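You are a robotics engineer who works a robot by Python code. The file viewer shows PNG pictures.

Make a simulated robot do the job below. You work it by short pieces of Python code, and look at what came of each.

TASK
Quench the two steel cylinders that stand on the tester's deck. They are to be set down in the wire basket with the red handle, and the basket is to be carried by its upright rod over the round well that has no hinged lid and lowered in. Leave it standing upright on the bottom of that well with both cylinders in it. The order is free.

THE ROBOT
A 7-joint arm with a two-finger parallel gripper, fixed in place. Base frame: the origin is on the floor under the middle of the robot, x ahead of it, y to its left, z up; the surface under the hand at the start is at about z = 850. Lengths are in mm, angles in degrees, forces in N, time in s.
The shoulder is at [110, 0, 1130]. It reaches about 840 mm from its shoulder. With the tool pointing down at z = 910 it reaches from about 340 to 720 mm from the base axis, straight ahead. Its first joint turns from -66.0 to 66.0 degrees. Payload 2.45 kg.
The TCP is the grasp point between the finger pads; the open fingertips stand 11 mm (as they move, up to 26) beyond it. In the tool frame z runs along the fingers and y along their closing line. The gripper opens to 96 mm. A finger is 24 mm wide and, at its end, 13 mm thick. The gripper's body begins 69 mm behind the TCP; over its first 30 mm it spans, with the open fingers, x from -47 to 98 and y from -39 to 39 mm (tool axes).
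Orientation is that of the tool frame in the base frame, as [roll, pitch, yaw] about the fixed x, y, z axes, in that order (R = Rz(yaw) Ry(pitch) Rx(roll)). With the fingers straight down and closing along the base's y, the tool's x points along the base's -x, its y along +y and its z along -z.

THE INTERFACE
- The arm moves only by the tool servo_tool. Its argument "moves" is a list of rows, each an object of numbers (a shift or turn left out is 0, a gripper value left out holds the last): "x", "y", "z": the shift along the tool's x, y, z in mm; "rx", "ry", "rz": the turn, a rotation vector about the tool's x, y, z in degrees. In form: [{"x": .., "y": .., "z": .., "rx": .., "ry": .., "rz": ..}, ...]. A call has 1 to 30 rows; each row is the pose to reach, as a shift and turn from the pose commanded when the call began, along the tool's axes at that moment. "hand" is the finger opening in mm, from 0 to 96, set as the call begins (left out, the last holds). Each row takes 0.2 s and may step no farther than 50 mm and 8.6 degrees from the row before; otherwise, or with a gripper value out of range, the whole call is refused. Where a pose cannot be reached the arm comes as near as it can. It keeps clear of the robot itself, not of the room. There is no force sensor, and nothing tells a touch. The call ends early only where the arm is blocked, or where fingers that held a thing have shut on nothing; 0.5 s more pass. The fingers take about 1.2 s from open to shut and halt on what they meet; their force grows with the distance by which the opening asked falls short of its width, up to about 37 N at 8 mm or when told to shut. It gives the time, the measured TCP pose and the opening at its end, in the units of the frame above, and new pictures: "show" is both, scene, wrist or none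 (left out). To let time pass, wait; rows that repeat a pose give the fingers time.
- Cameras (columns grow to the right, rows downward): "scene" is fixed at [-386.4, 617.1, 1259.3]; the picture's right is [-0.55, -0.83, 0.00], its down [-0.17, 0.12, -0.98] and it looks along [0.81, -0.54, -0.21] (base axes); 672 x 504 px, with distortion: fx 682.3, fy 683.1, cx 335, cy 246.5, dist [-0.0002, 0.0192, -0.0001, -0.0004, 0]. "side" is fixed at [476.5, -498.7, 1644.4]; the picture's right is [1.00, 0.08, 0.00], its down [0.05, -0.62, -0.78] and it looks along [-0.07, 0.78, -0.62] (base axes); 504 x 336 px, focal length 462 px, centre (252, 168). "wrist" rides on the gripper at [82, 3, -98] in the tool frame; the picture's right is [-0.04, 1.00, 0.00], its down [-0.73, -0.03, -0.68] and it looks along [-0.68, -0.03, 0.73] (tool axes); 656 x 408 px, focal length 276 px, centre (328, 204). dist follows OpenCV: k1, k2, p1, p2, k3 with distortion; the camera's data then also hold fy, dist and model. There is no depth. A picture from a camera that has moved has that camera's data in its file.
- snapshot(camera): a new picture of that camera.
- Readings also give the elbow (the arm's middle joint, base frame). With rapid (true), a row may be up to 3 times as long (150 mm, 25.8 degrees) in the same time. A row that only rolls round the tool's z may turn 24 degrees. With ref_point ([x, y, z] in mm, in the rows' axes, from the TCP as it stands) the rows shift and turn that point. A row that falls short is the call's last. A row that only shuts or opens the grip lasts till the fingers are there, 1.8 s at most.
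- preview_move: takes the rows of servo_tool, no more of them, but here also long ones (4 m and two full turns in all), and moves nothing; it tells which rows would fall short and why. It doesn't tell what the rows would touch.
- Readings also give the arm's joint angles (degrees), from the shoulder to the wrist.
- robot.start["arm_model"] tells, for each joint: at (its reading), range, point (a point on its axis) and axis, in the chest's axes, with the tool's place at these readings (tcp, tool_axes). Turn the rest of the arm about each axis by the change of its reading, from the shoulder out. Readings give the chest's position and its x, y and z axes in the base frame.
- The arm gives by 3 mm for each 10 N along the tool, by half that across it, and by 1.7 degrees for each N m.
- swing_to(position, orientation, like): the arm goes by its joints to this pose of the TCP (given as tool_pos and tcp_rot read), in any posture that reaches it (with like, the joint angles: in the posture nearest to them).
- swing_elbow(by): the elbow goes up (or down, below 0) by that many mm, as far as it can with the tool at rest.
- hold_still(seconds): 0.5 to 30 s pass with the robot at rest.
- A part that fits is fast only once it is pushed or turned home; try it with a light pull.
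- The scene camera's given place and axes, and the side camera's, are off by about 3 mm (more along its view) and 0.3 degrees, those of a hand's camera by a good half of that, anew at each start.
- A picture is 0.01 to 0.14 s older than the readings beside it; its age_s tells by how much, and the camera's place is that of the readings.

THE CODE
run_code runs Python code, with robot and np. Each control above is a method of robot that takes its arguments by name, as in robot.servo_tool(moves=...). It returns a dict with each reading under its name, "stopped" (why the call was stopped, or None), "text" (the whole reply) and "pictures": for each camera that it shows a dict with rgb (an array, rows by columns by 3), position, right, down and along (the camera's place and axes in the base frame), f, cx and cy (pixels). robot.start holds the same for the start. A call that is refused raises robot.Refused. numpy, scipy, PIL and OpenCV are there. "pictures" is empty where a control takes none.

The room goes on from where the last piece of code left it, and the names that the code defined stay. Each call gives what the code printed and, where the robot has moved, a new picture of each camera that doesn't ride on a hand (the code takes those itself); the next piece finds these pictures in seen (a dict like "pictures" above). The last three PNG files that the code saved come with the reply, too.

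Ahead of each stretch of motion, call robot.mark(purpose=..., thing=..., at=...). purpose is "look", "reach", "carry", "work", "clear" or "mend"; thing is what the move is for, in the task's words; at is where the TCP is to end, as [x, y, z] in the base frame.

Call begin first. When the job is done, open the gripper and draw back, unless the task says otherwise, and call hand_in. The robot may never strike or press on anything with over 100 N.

Request:
begin()

```text
The code runs in /workdir/runs/start0.
t: 0.0
tool_pos: [260.8, 313.5, 1277.1]
tcp_rot: [-180.0, 0.0, -179.9]
finger_gap: 96.0
joint angles: [-49.5, 4.5, 16.3, 82.1, -1.3, 93.6, 65.6]
elbow: [137.8, 43.7, 1450.6]
chest position: [109.9, -1.0, 1130.3]
chest axes: [[1.0, -0.0002, 0.0], [0.0002, 1.0, 0.0], [0.0, 0.0, 1.0]]
at 0 s; pictures: scene, side
```

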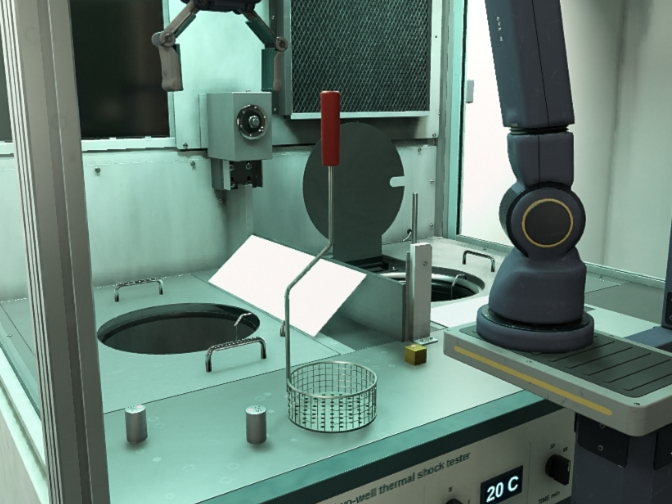

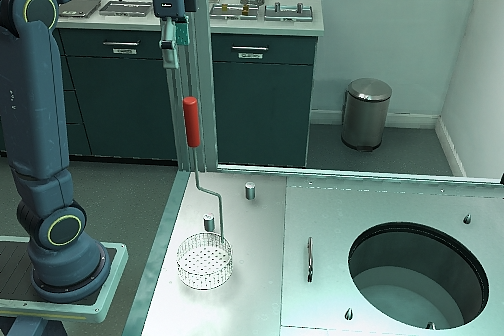

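```python
import json
from PIL import Image
print(robot.start.keys())
print(robot.start['arm_model'])
print(robot.start['text'])
P={}
for c in ['scene','side','wrist']:
    r=robot.snapshot(camera=c)
    P[c]=r['pictures'][c]
    print(c,{k:v for k,v in P[c].items() if k!='rgb'})
    im=Image.fromarray(P[c]['rgb'])
    s=2 if c!='side' else 3
    im.resize((im.width*s,im.height*s),Image.LANCZOS).save(c+'.png')
```

```text
dict_keys(['stopped', 'text', 't', 'tool_pos', 'tcp_rot', 'finger_gap', 'joint angles', 'elbow', 'chest position', 'chest axes', 'pictures', 'arm_model'])
{'at': [-49.49, 4.49, 16.27, 82.13, -1.26, 93.56, 65.64], 'range': [[-64.0, 64.0], [-84.0, 118.0], [-147.0, 147.0], [2.0, 147.0], [-164.0, 164.0], [-115.0, 115.0], [-172.0, 172.0]], 'point': [[0.0, 0.0, -116.0], [0.0, 0.0, 0.0], [4.9, 5.8, 96.4], [27.7, 44.5, 319.3], [66.8, 129.2, 353.0], [150.1, 313.2, 365.5], [150.1, 313.2, 300.5]], 'axis': [[0.0, 0.0, -1.0], [-0.7603, 0.6496, 0.0], [0.0508, 0.0595, 0.9969], [-0.9113, 0.4113, 0.0219], [0.4118, 0.9092, 0.0621], [-0.9109, 0.4126, 0.0], [0.0, 0.0001, -1.0]], 'slides': [False, False, False, False, False, False, False], 'tcp': [150.1, 313.2, 148.9], 'tool_axes': [[-1.0, 0.0002, 0.0], [0.0002, 1.0, 0.0001], [0.0, 0.0001, -1.0]]}
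t: 0.0
tool_pos: [260.8, 313.5, 1277.1]
tcp_rot: [-180.0, 0.0, -179.9]
finger_gap: 96.0
joint angles: [-49.5, 4.5, 16.3, 82.1, -1.3, 93.6, 65.6]
elbow: [137.8, 43.7, 1450.6]
chest position: [109.9, -1.0, 1130.3]
chest axes: [[1.0, -0.0002, 0.0], [0.0002, 1.0, 0.0], [0.0, 0.0, 1.0]]
scene {'position': array([-386.4,  617.1, 1259.3]), 'right': array([-0.5544, -0.8323,  0.    ]), 'down': array([-0.1739,  0.1158, -0.9779]), 'along': array([ 0.8139, -0.5421, -0.2089]), 'f': 682.3, 'cx': 335.0, 'cy': 246.5, 'fy': 683.1, 'dist': array([-0.0002,  0.0192, -0.0001, -0.0004,  0.    ]), 'model': 'radial', 'age_s': 0.087}
side {'position': array([ 476.5, -498.7, 1644.4]), 'right': array([0.9965, 0.084 , 0.    ]), 'down': array([ 0.0521, -0.6184, -0.7841]), 'along': array([-0.0659,  0.7813, -0.6206]), 'f': 461.6, 'cx': 252.0, 'cy': 168.0, 'age_s': 0.047}
wrist {'position': array([ 178.3,  317.7, 1377.7]), 'right': array([3.950e-02, 9.992e-01, 3.000e-04]), 'down': array([ 0.7329, -0.0292,  0.6797]), 'along': array([ 0.6792, -0.0267, -0.7335]), 'f': 276.5, 'cx': 328.0, 'cy': 204.0, 'age_s': 0.044}
at 0 s; pictures: scene.png, side.png, wrist.png
```

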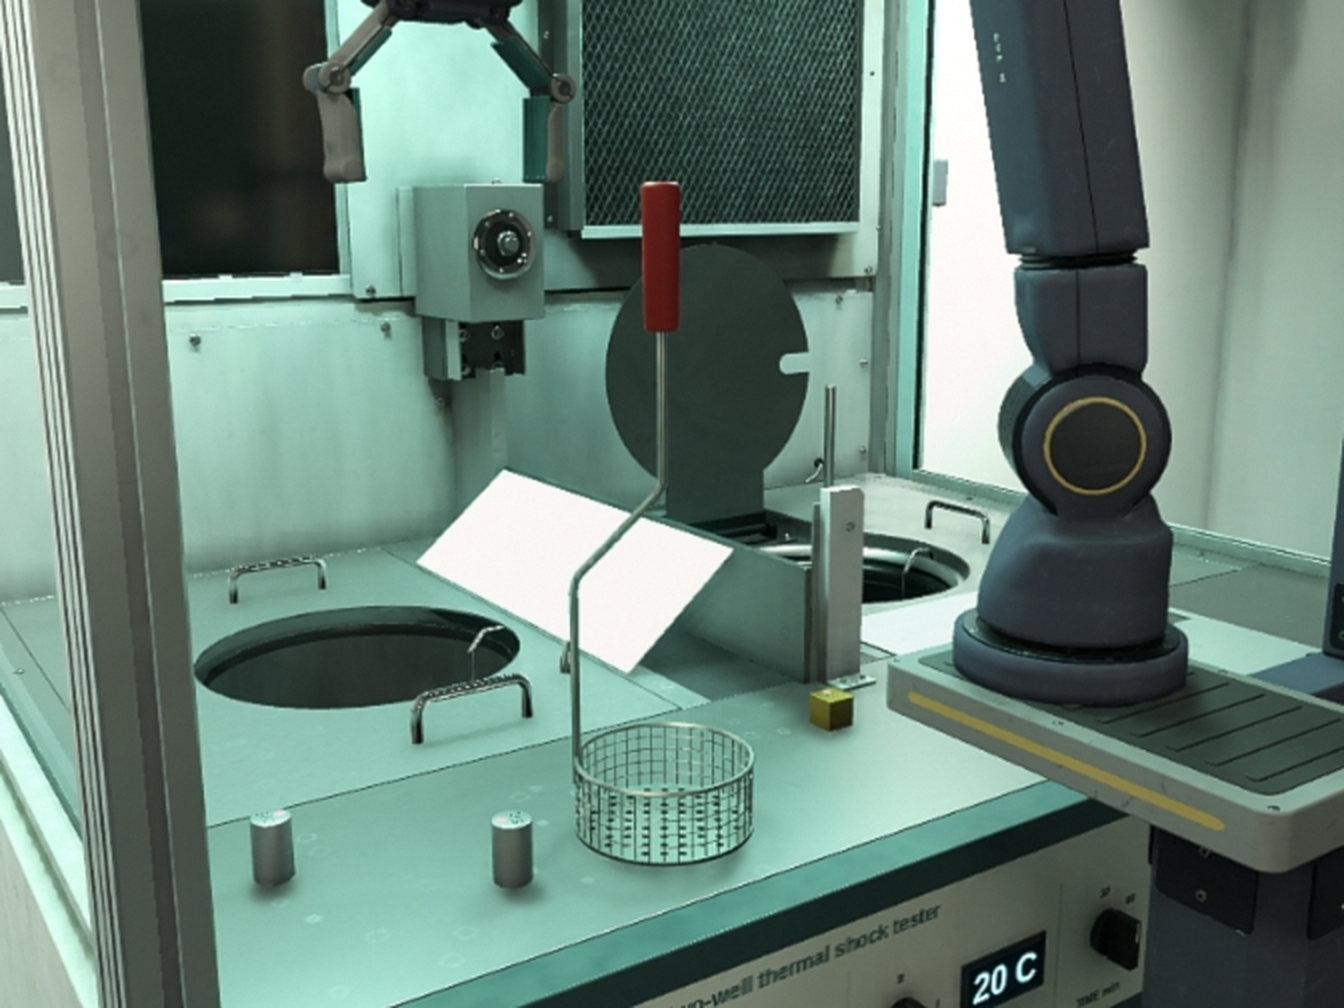

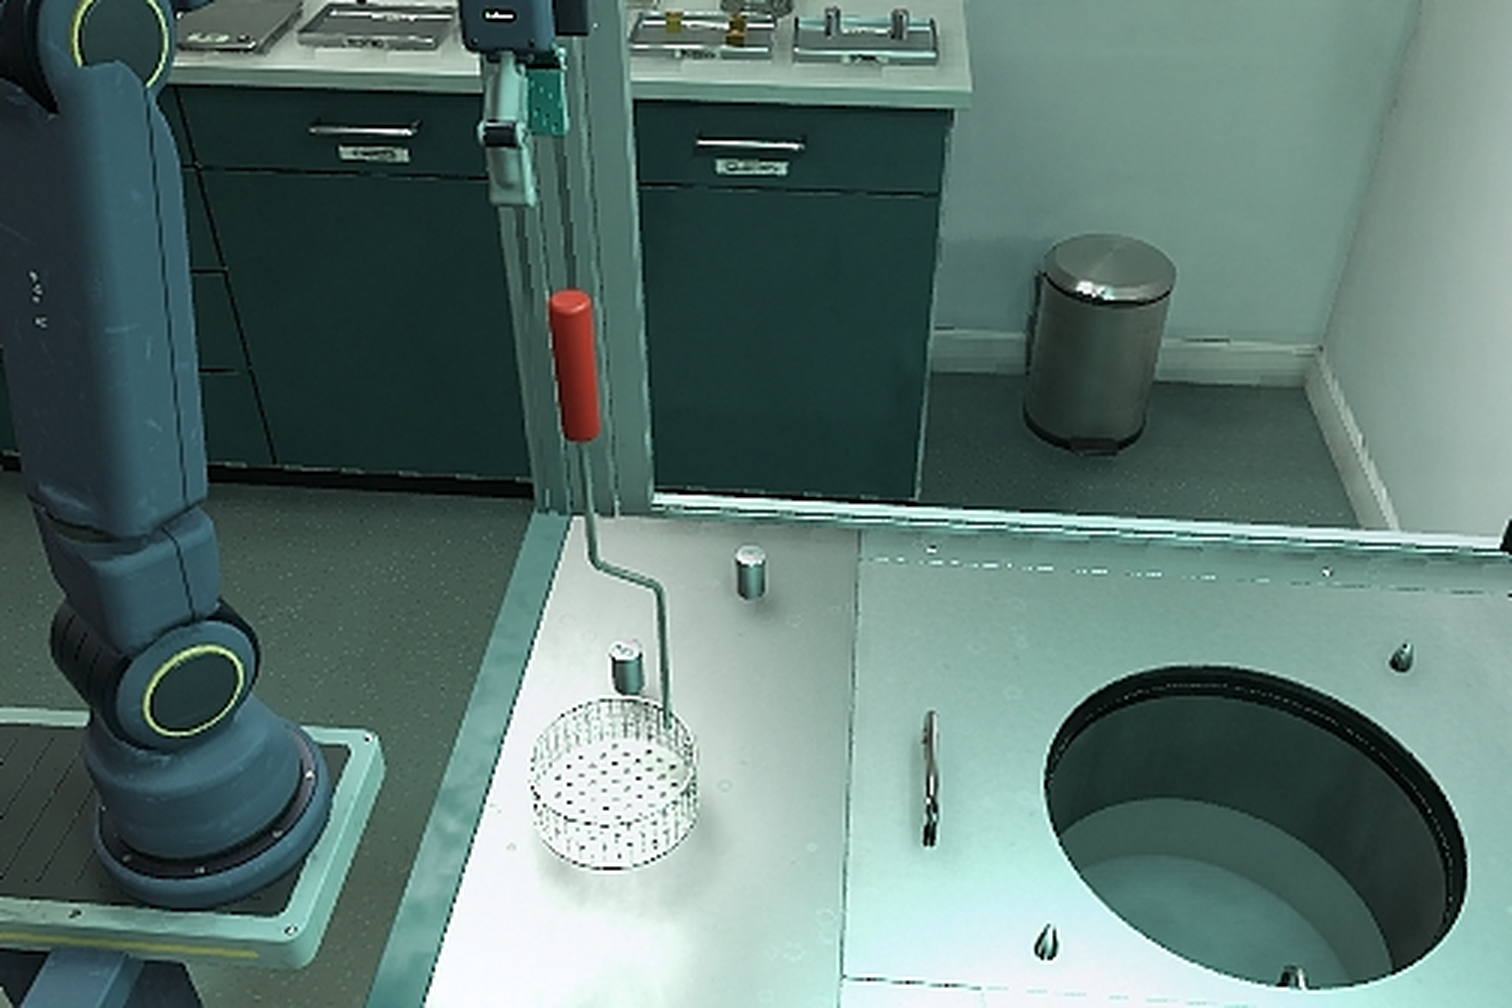

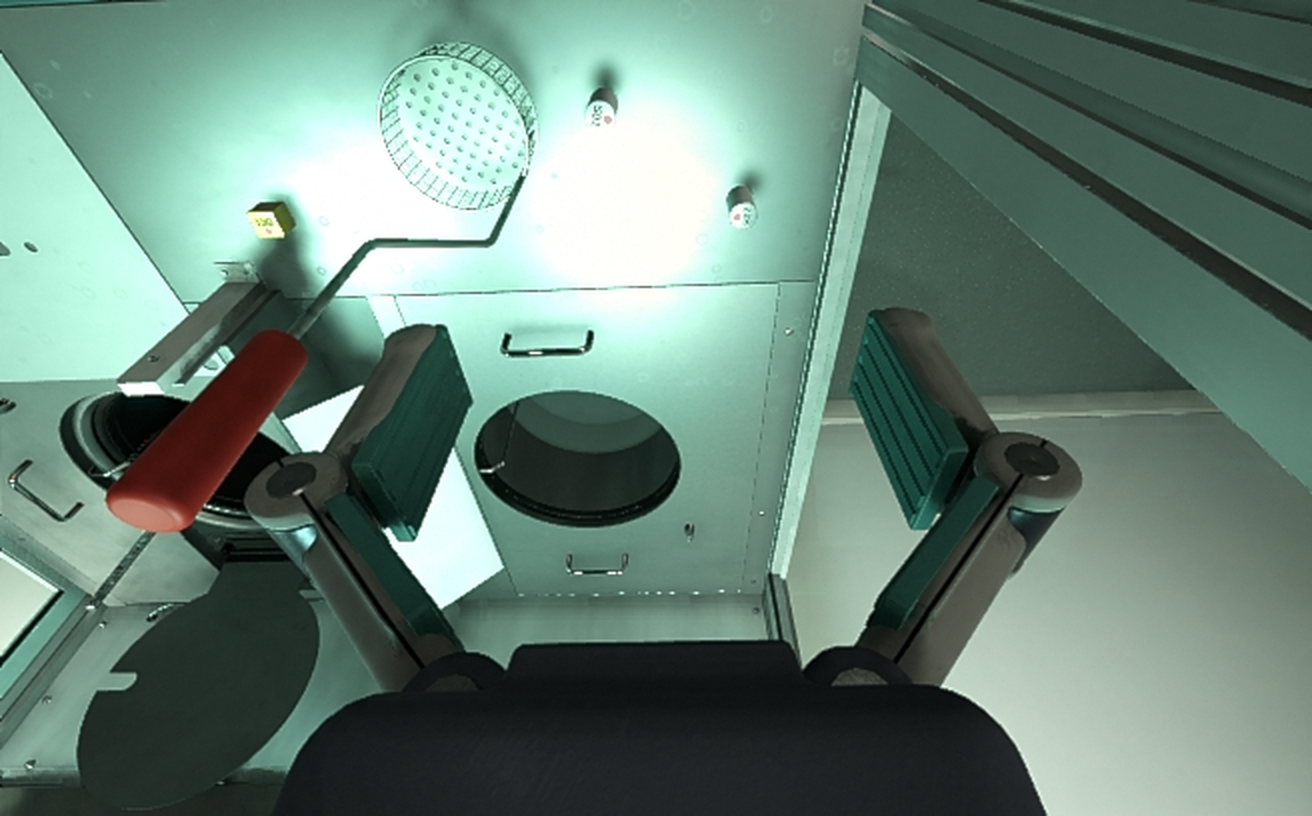

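```python
import cv2
from PIL import ImageDraw
from scipy.spatial.transform import Rotation as Rot
def ray(c,u,v):
    x=(u-c['cx'])/c['f']; y=(v-c['cy'])/c.get('fy',c['f'])
    if 'dist' in c:
        K=np.array([[c['f'],0,c['cx']],[0,c['fy'],c['cy']],[0,0,1]])
        x,y=cv2.undistortPoints(np.array([[[u,v]]],float),K,np.array(c['dist'],float))[0,0]
    d=np.array(c['along'])+x*np.array(c['right'])+y*np.array(c['down'])
    return np.array(c['position'],float),d/np.linalg.norm(d)
def proj(c,p):
    p=np.atleast_2d(np.array(p,float))-np.array(c['position'])
    q=np.stack([p@c['right'],p@c['down'],p@c['along']],1)
    K=np.array([[c['f'],0,c['cx']],[0,c.get('fy',c['f']),c['cy']],[0,0,1]])
    uv,_=cv2.projectPoints(q,np.zeros(3),np.zeros(3),K,np.array(c.get('dist',np.zeros(5)),float))
    return uv[:,0]
def onz(c,u,v,z):
    o,d=ray(c,u,v); return o+d*(z-o[2])/d[2]
def tri(obs):
    A=np.zeros((3,3));b=np.zeros(3);R=[]
    for c,u,v in obs:
        o,d=ray(c,u,v);M=np.eye(3)-np.outer(d,d);A+=M;b+=M@o;R.append((o,M))
    p=np.linalg.solve(A,b)
    return p.round(1),[round(float(np.linalg.norm(M@(p-o))),1) for o,M in R]
def crop(c,box,s,name,lines=None,step=10):
    x0,y0,x1,y1=box
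    im=Image.fromarray(c['rgb']).crop(box).resize(((x1-x0)*s,(y1-y0)*s),Image.BICUBIC)
    d=ImageDraw.Draw(im)
    for x in range((x0//step+1)*step,x1,step):
        X=(x-x0+0.5)*s; d.line([X,0,X,8],fill='yellow'); d.text((X+2,8),str(x),fill='magenta')
    for y in range((y0//step+1)*step,y1,step):
        Y=(y-y0+0.5)*s; d.line([0,Y,8,Y],fill='yellow'); d.text((10,Y-5),str(y),fill='magenta')
    for L in (lines or []):
        uv=proj(c,L); pts=[((u-x0+0.5)*s,(v-y0+0.5)*s) for u,v in uv]
        if len(pts)==1: d.ellipse([pts[0][0]-2,pts[0][1]-2,pts[0][0]+2,pts[0][1]+2],fill='red')
        else: d.line(pts,fill='red',width=1)
    im.save(name); return im
crop(P['scene'],(110,340,400,460),5,'a.png')
crop(P['side'],(160,85,280,300),6,'b.png')
crop(P['wrist'],(170,10,400,140),6,'c.png')
sc,sd,wr=P['scene'],P['side'],P['wrist']
print('cyl near',tri([(sc,255.5,409.5),(sd,208.3,216.5),(wr,300,56.5)]))
print('cyl far',tri([(sc,135,408.5),(sd,250,184.3),(wr,370.5,107)]))
print('handle top',tri([(sc,330,91.5),(sd,190,99),(wr,73,253)]))
```

```text
cyl near (array([308.7, 267.4, 887.9]), [4.1, 2.8, 3.3])
cyl far (array([396.2, 388.2, 888.2]), [2.8, 1.0, 2.4])
handle top (array([ 319.6,  149.6, 1268.1]), [4.2, 2.1, 3.9])
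at 0 s; pictures: a.png, b.png, c.png
```

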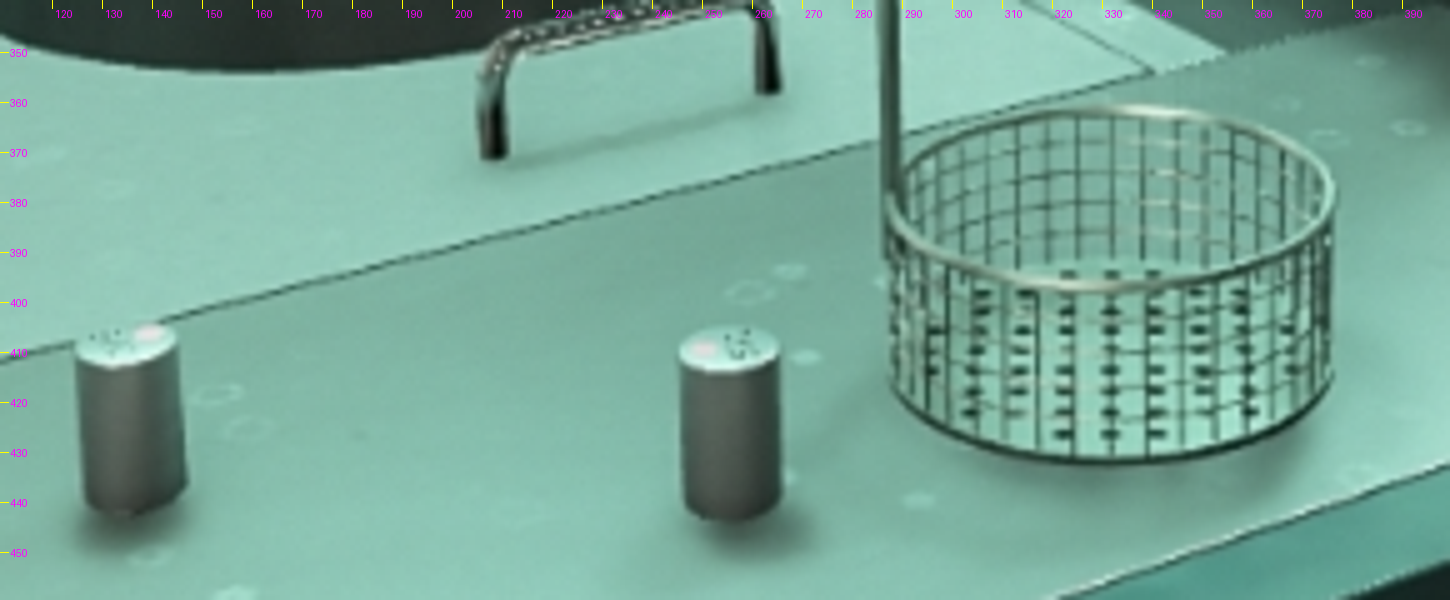

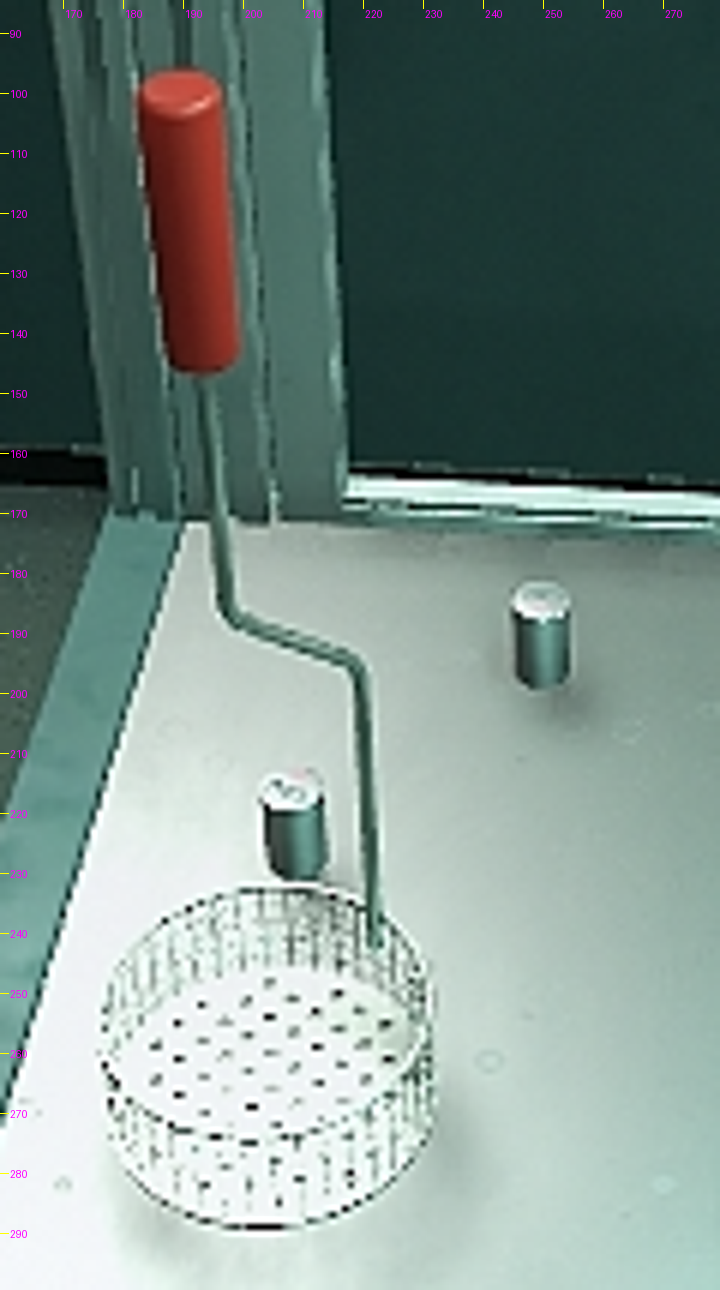

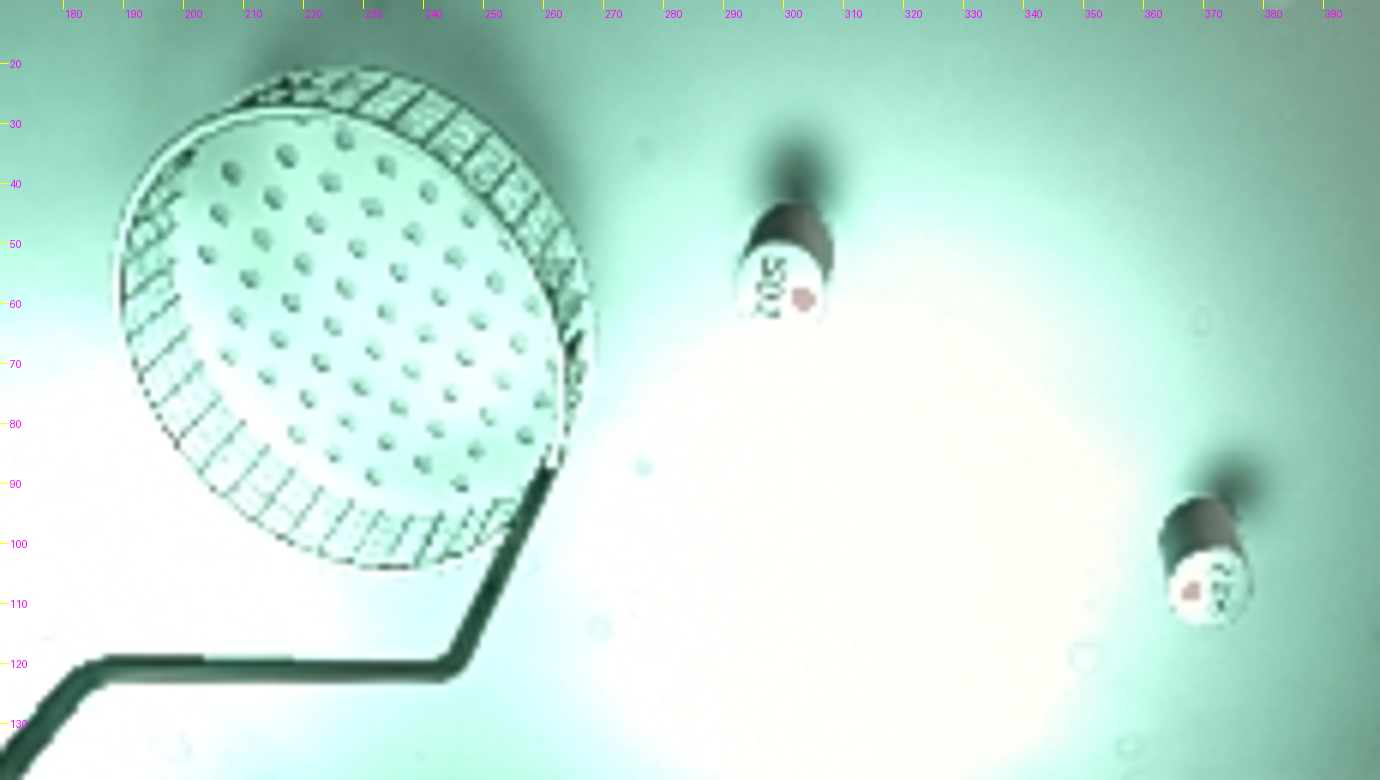

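```python
crop(sc,(80,260,320,380),6,'a.png')
crop(sd,(290,200,504,336),7,'b.png')
crop(wr,(220,150,370,300),8,'c.png')
```

```text
at 0 s; pictures: a.png, b.png, c.png
```

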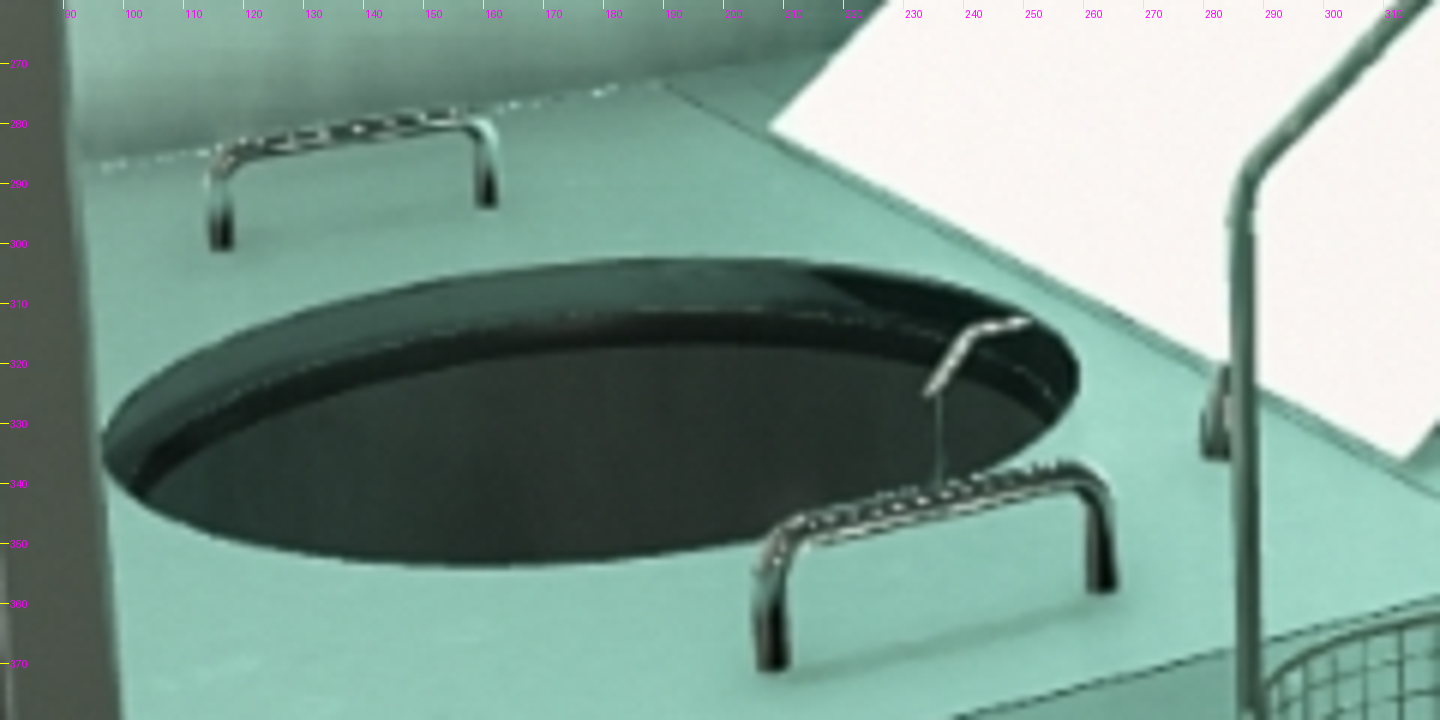

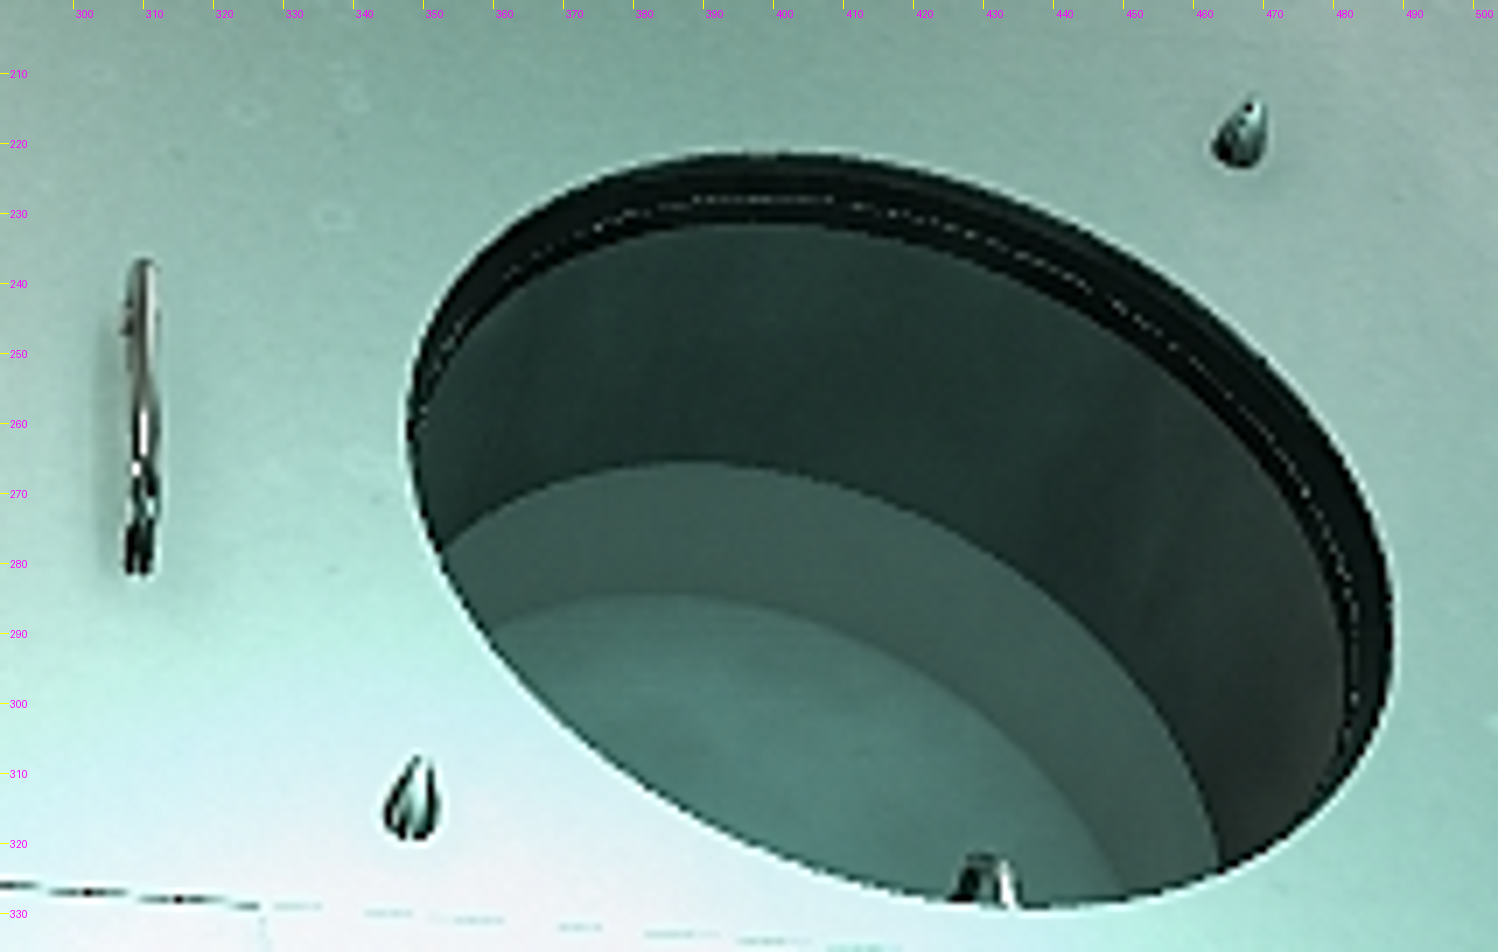

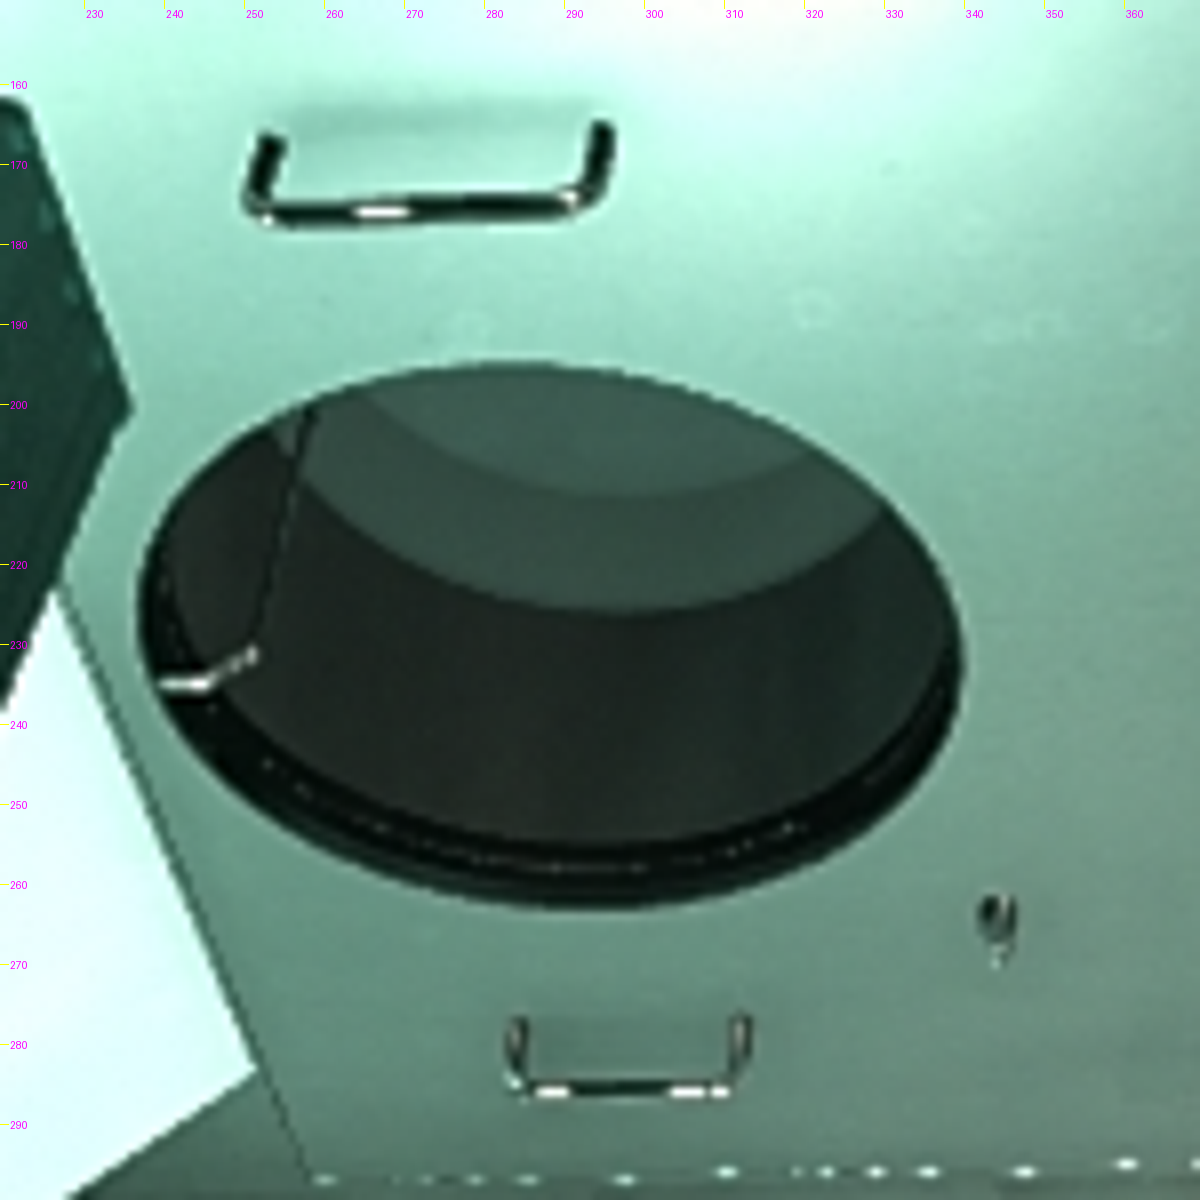

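```python
crop(sc,(140,0,380,310),4,'a.png')
crop(sd,(140,0,230,160),7,'b.png')
crop(wr,(40,90,270,280),6,'c.png')
```

```text
at 0 s; pictures: a.png, b.png, c.png
```

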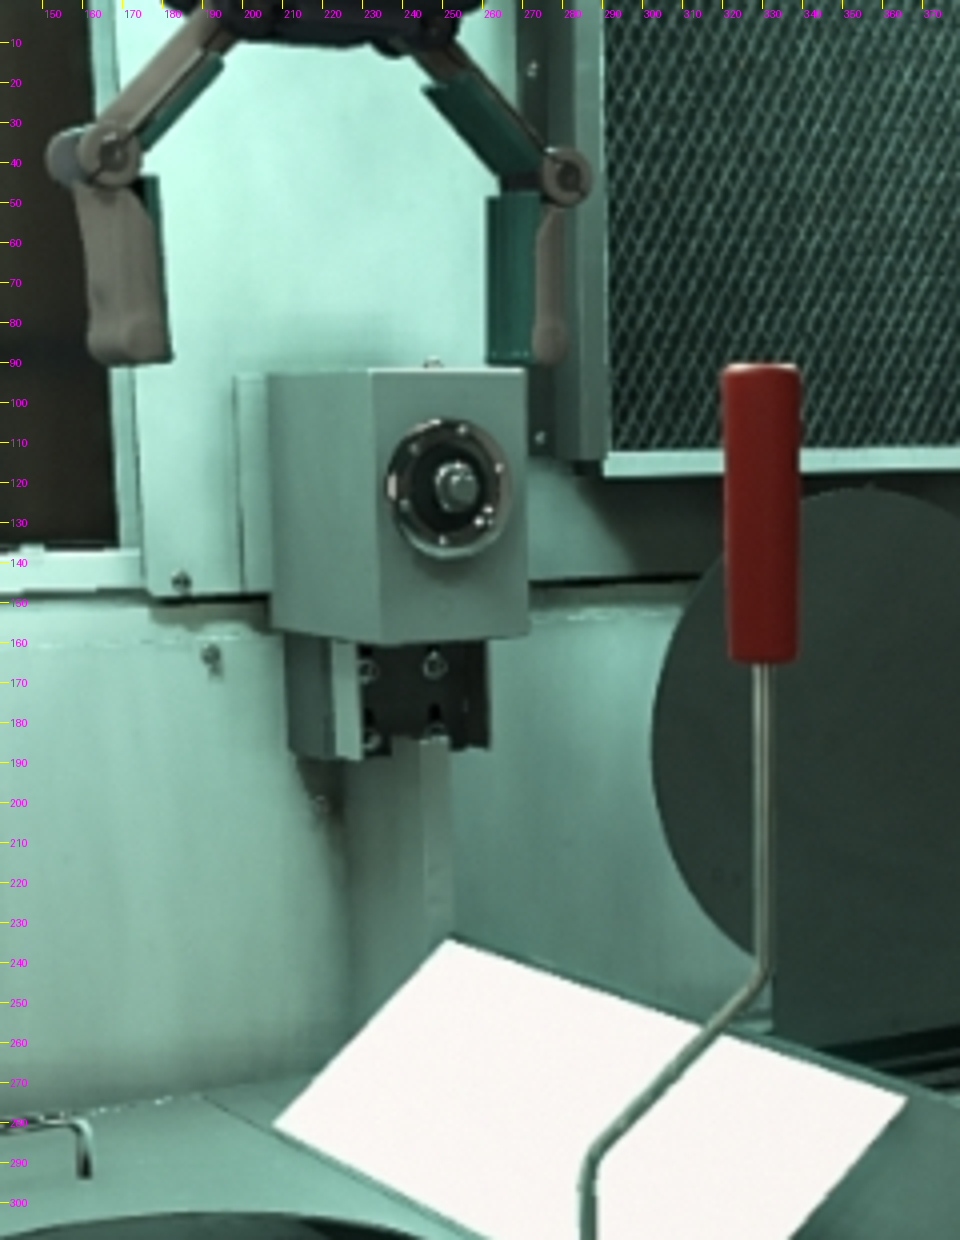

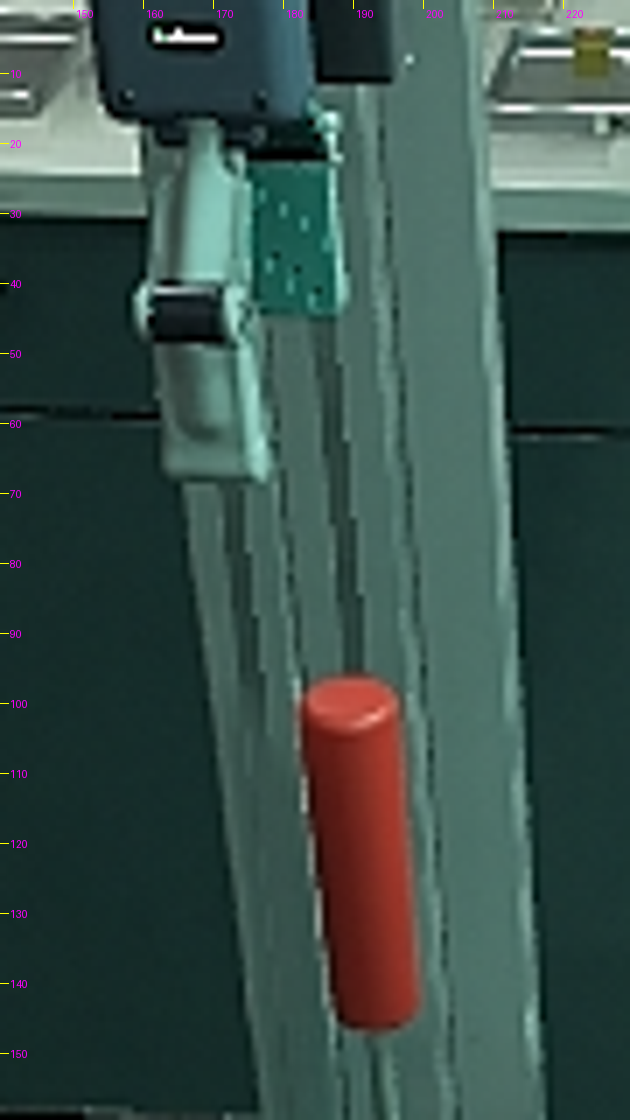

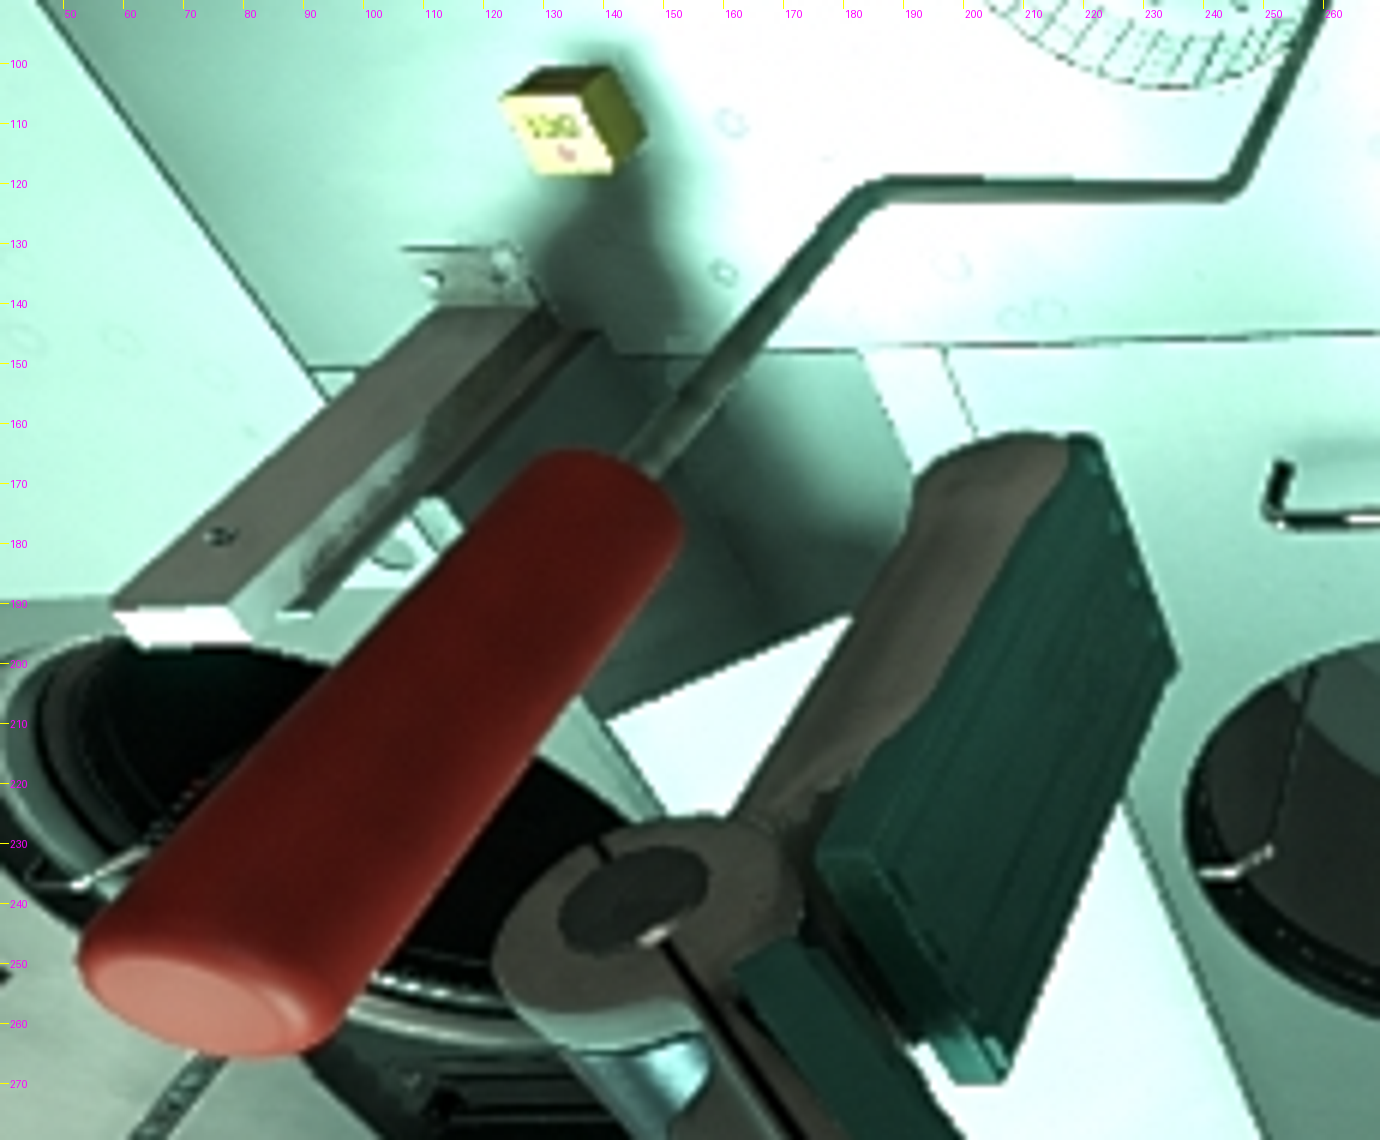

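```python
from scipy.optimize import least_squares
cams={'sc':sc,'sd':sd,'wr':wr}
pts={
'cn':{'sc':(255.3,409.3),'sd':(208,216.2),'wr':(299.8,57)},
'cf':{'sc':(134.8,408.2),'sd':(249.4,184.2),'wr':(371,107)},
'ht':{'sc':(329.5,90.5),'sd':(189.4,99.7),'wr':(71.5,256.5)},
'b1':{'sc':(330.2,242),'sd':(197.3,187),'wr':(183.5,120.7)},
'b2':{'sc':(286,289.5),'sd':(219.2,195),'wr':(245,121.5)},
'f1':{'sc':(208,370.3),'sd':(308.5,246),'wr':(295,165.5)},
'f2':{'sc':(263,357.3),'sd':(309,280.3),'wr':(253.5,167.2)},
'f3':{'sc':(116.2,300.5),'wr':(312,277)},
'f4':{'sc':(160.4,293.5),'wr':(284.3,277.3)},
'pin':{'sd':(466.3,220.5),'wr':(344,263.2)},
'pin2':{'sd':(348,316),'sc':(283,335)},
'probe':{'sc':(234.3,324.8),'wr':(251,231)},
'w1':{'sc':(207.3,280.7),'wr':(251.5,283.3)},
'w2':{'sc':(366,274),'wr':(140.5,209.5)},
}
def cp(box,s,l): return [(box[0]+x/s-0.5,box[1]+y/s-0.5) for x,y in l]
circ={'well':{'sc':cp((80,260),6,[(102,452),(200,365),(400,292),(700,257),(900,275),(1079,372),(1030,440),(700,548),(480,567),(250,543),(150,505)]),
 'sd':cp((290,200),7,[(406,420),(470,265),(600,180),(770,151),(1000,198),(1200,305),(1340,460),(1394,630),(1340,790),(1200,878),(1050,906),(800,865),(600,755),(470,610)]),
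 'wr':cp((220,150),8,[(137,605),(200,475),(350,388),(520,361),(700,393),(880,505),(965,660),(900,810),(750,890),(600,911),(400,880),(220,770)])},
 'rim':{'sc':cp((110,340),5,[(893,200),(960,138),(1110,110),(1250,130),(1332,190),(1270,258),(1110,288),(960,262)]),
 'sd':cp((160,85),6,[(102,1030),(150,935),(280,887),(400,935),(428,1000),(380,1095),(250,1140),(140,1105)]),
 'wr':cp((170,10),6,[(117,270),(160,160),(290,111),(430,160),(530,270),(563,400),(500,535),(390,568),(250,515),(150,400)])},
 'bot':{'sc':cp((110,340),5,[(895,385),(960,433),(1110,461),(1260,432),(1330,375)]),
 'sd':cp((160,85),6,[(110,1130),(160,1197),(260,1227),(370,1195),(432,1120)]),
 'wr':cp((170,10),6,[(250,92),(350,67),(470,110),(560,210),(596,330)])}}
c0={'well':[720,230,850,125],'rim':[320,150,905,60],'bot':[320,150,851,60]}
def adj(c,x):
    R=Rot.from_rotvec(np.radians(x[3:])).as_matrix(); d=dict(c)
    d['position']=np.array(c['position'])+x[:3]
    for k in['right','down','along']: d[k]=R@np.array(c[k])
    return d
names=list(pts); cn=list(circ)
x0=np.concatenate([np.zeros(18)]+[tri([(cams[k],*uv) for k,uv in pts[n].items()])[0] for n in names]+[c0[n] for n in cn])
def unpack(x):
    C={k:adj(cams[k],x[6*i:6*i+6]) for i,k in enumerate(cams)}
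    Pn={n:x[18+3*i:21+3*i] for i,n in enumerate(names)}; o=18+3*len(names)
    Cc={n:x[o+4*i:o+4*i+4] for i,n in enumerate(cn)}
    return C,Pn,Cc
def circle(c,n=120):
    t=np.linspace(0,2*np.pi,n); return np.stack([c[0]+c[3]*np.cos(t),c[1]+c[3]*np.sin(t),c[2]+0*t],1)
def cdist(cam,c,uv):
    f=lambda u,v: np.linalg.norm(onz(cam,u,v,c[2])[:2]-c[:2])-c[3]
    f0=f(*uv); g=np.hypot(f(uv[0]+.3,uv[1])-f0,f(uv[0],uv[1]+.3)-f0)/.3
    return f0/g
def res(x):
    C,Pn,Cc=unpack(x); r=[]
    for i,(sp,sr) in enumerate([(3,.25),(3,.25),(1.8,.2)]):
        r+=list(x[6*i:6*i+3]/sp)+list(x[6*i+3:6*i+6]/sr)
    for n in names:
        for k,uv in pts[n].items(): r+=list((proj(C[k],Pn[n])[0]-uv)/0.5)
    for n in cn:
        for k,l in circ[n].items(): r+=[cdist(C[k],Cc[n],uv)/0.7 for uv in l]
    r+=list((Pn['ht'][:2]-Pn['b1'][:2])/0.5)
    r+=[(Pn[n][2]-Cc['well'][2])/1 for n in['f1','f2','f3','f4','pin','pin2']]
    return np.array(r)
S=least_squares(res,x0,loss='soft_l1',diff_step=None)
C,Pn,Cc=unpack(S.x)
np.set_printoptions(precision=2,suppress=True)
print(S.x[:18].reshape(3,6),S.cost)
for n in Pn: print(n,Pn[n])
for n in Cc: print(n,Cc[n])
# well depth
for nm,l1,l2 in [('liq',[(450,548),(560,485),(690,461),(900,510),(1100,660),(1215,850)],[(305,490),(450,585),(620,614),(780,580),(875,520)]),('floor',[(500,625),(660,594),(850,630),(1020,745),(1120,880)],[(365,400),(480,468),(620,496),(730,485),(810,455)]),('lip',[(450,360),(600,250),(770,223),(1000,272),(1250,460),(1343,680)],[(225,700),(400,815),(600,845),(800,800),(920,700)])]:
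    o1=cp((290,200),7,l1);o2=cp((220,150),8,l2)
    f=lambda p:[cdist(C['sd'],np.r_[Cc['well'][:2],p],uv) for uv in o1]+[cdist(C['wr'],np.r_[Cc['well'][:2],p],uv) for uv in o2]
    s=least_squares(f,[700,120]);print(nm,s.x,s.fun)
```

```text
[[-1.51 -1.07 -0.97  0.25 -0.19 -0.33]
 [-1.13  1.12  3.14  0.05  0.02  0.07]
 [ 0.99 -0.01 -0.46 -0.09 -0.    0.05]] 16.646626682903367
cn [306.36 266.87 891.93]
cf [392.85 386.95 892.45]
ht [ 317.65  148.   1270.52]
b1 [ 317.35  148.04 1083.47]
b2 [ 349.23  196.6  1022.16]
f1 [542.17 227.39 853.7 ]
f2 [542.8  131.35 853.44]
f3 [1003.08  230.58  853.62]
f4 [1001.62  135.91  853.57]
pin [924.24 341.09 854.12]
pin2 [618.62  50.75 853.29]
probe [789.76  63.96 827.53]
w1 [1025.01   17.23  859.08]
w2 [574.32 -99.16 951.91]
well [774.89 181.31 853.5  145.83]
rim [317.28 147.74 900.02  57.85]
bot [317.34 148.39 854.26  59.2 ]
liq [696.61 139.33] [-0.05 -0.16  0.39 -0.33 -1.59  0.22  1.03  0.67  0.25 -0.08  0.31]
floor [624.41 136.98] [-0.14 -0.54  0.08 -0.25  0.09  0.61  0.09 -0.07  0.08  0.38]
lip [824.77 140.47] [ 0.22 -0.34 -0.12  0.01 -0.79 -0.03  0.61  0.6   0.11 -0.09  0.27]
at 0 s; pictures: none, as the robot has not moved
```

```python
for nm,uv in [('post foot a',(190,171)),('post foot b',(216,172)),('wall foot',(280,174)),('deck edge',(177,171)),('deck edge2',(123,335))]:
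    print(nm,onz(C['sd'],*uv,853))
for nm,uv in [('wall',(410,140)),('post',(428,40)),('post2',(432,2))]:
    print(nm,onz(C['wr'],*uv,853))
print('platform corner',tri([(C['sd'],125,244),(C['sc'],446,329)]))
print('cube',onz(C['sc'],415,362,853))
def Rt(lean_az,tilt):
    # wrist leans toward azimuth lean_az, camera on the under side
    a=np.radians(lean_az);t=np.radians(tilt);h=np.array([np.cos(a),np.sin(a),0]);up=np.array([0,0,1.])
    z=-(np.sin(t)*h+np.cos(t)*up); x=np.cos(t)*h-np.sin(t)*up
    return np.stack([x,np.cross(z,x),z],1)
def pose_of(r): return np.array(r['tool_pos'],float),Rot.from_euler('xyz',r['tcp_rot'],degrees=True).as_matrix()
cur=pose_of(robot.start)
def row(p,R,base=None):
    p0,R0=base or cur
    d=R0.T@(np.array(p)-p0); rv=Rot.from_matrix(R0.T@R).as_rotvec(degrees=True)
    return dict(zip(['x','y','z','rx','ry','rz'],[float(v) for v in np.r_[d,rv]]))
W=[([296,277,960],Rt(135,30)),([306,267,890],Rt(135,30)),([306,267,960],Rt(135,30)),([332,133,960],Rt(135,30)),([332,133,892],Rt(135,30))]
r=robot.preview_move(moves=[row(*w) for w in W]); print(r)
```

```text
post foot a [220.46 476.5  853.  ]
post foot b [292.45 478.23 853.  ]
wall foot [467.91 484.44 853.  ]
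deck edge [184.78 473.46 853.  ]
deck edge2 [188.37 -27.74 853.  ]
wall [485.82 479.73 853.  ]
post [298.47 479.25 853.  ]
post2 [246.75 474.75 853.  ]
platform corner (array([183.2,  75.1, 992.2]), [2.0, 2.0])
cube [388.16 -57.88 853.  ]
{'stopped': None, 'text': 'every row is in reach', 'every row is in reach': '', 'pictures': {}}
at 0 s; pictures: scene, side
```

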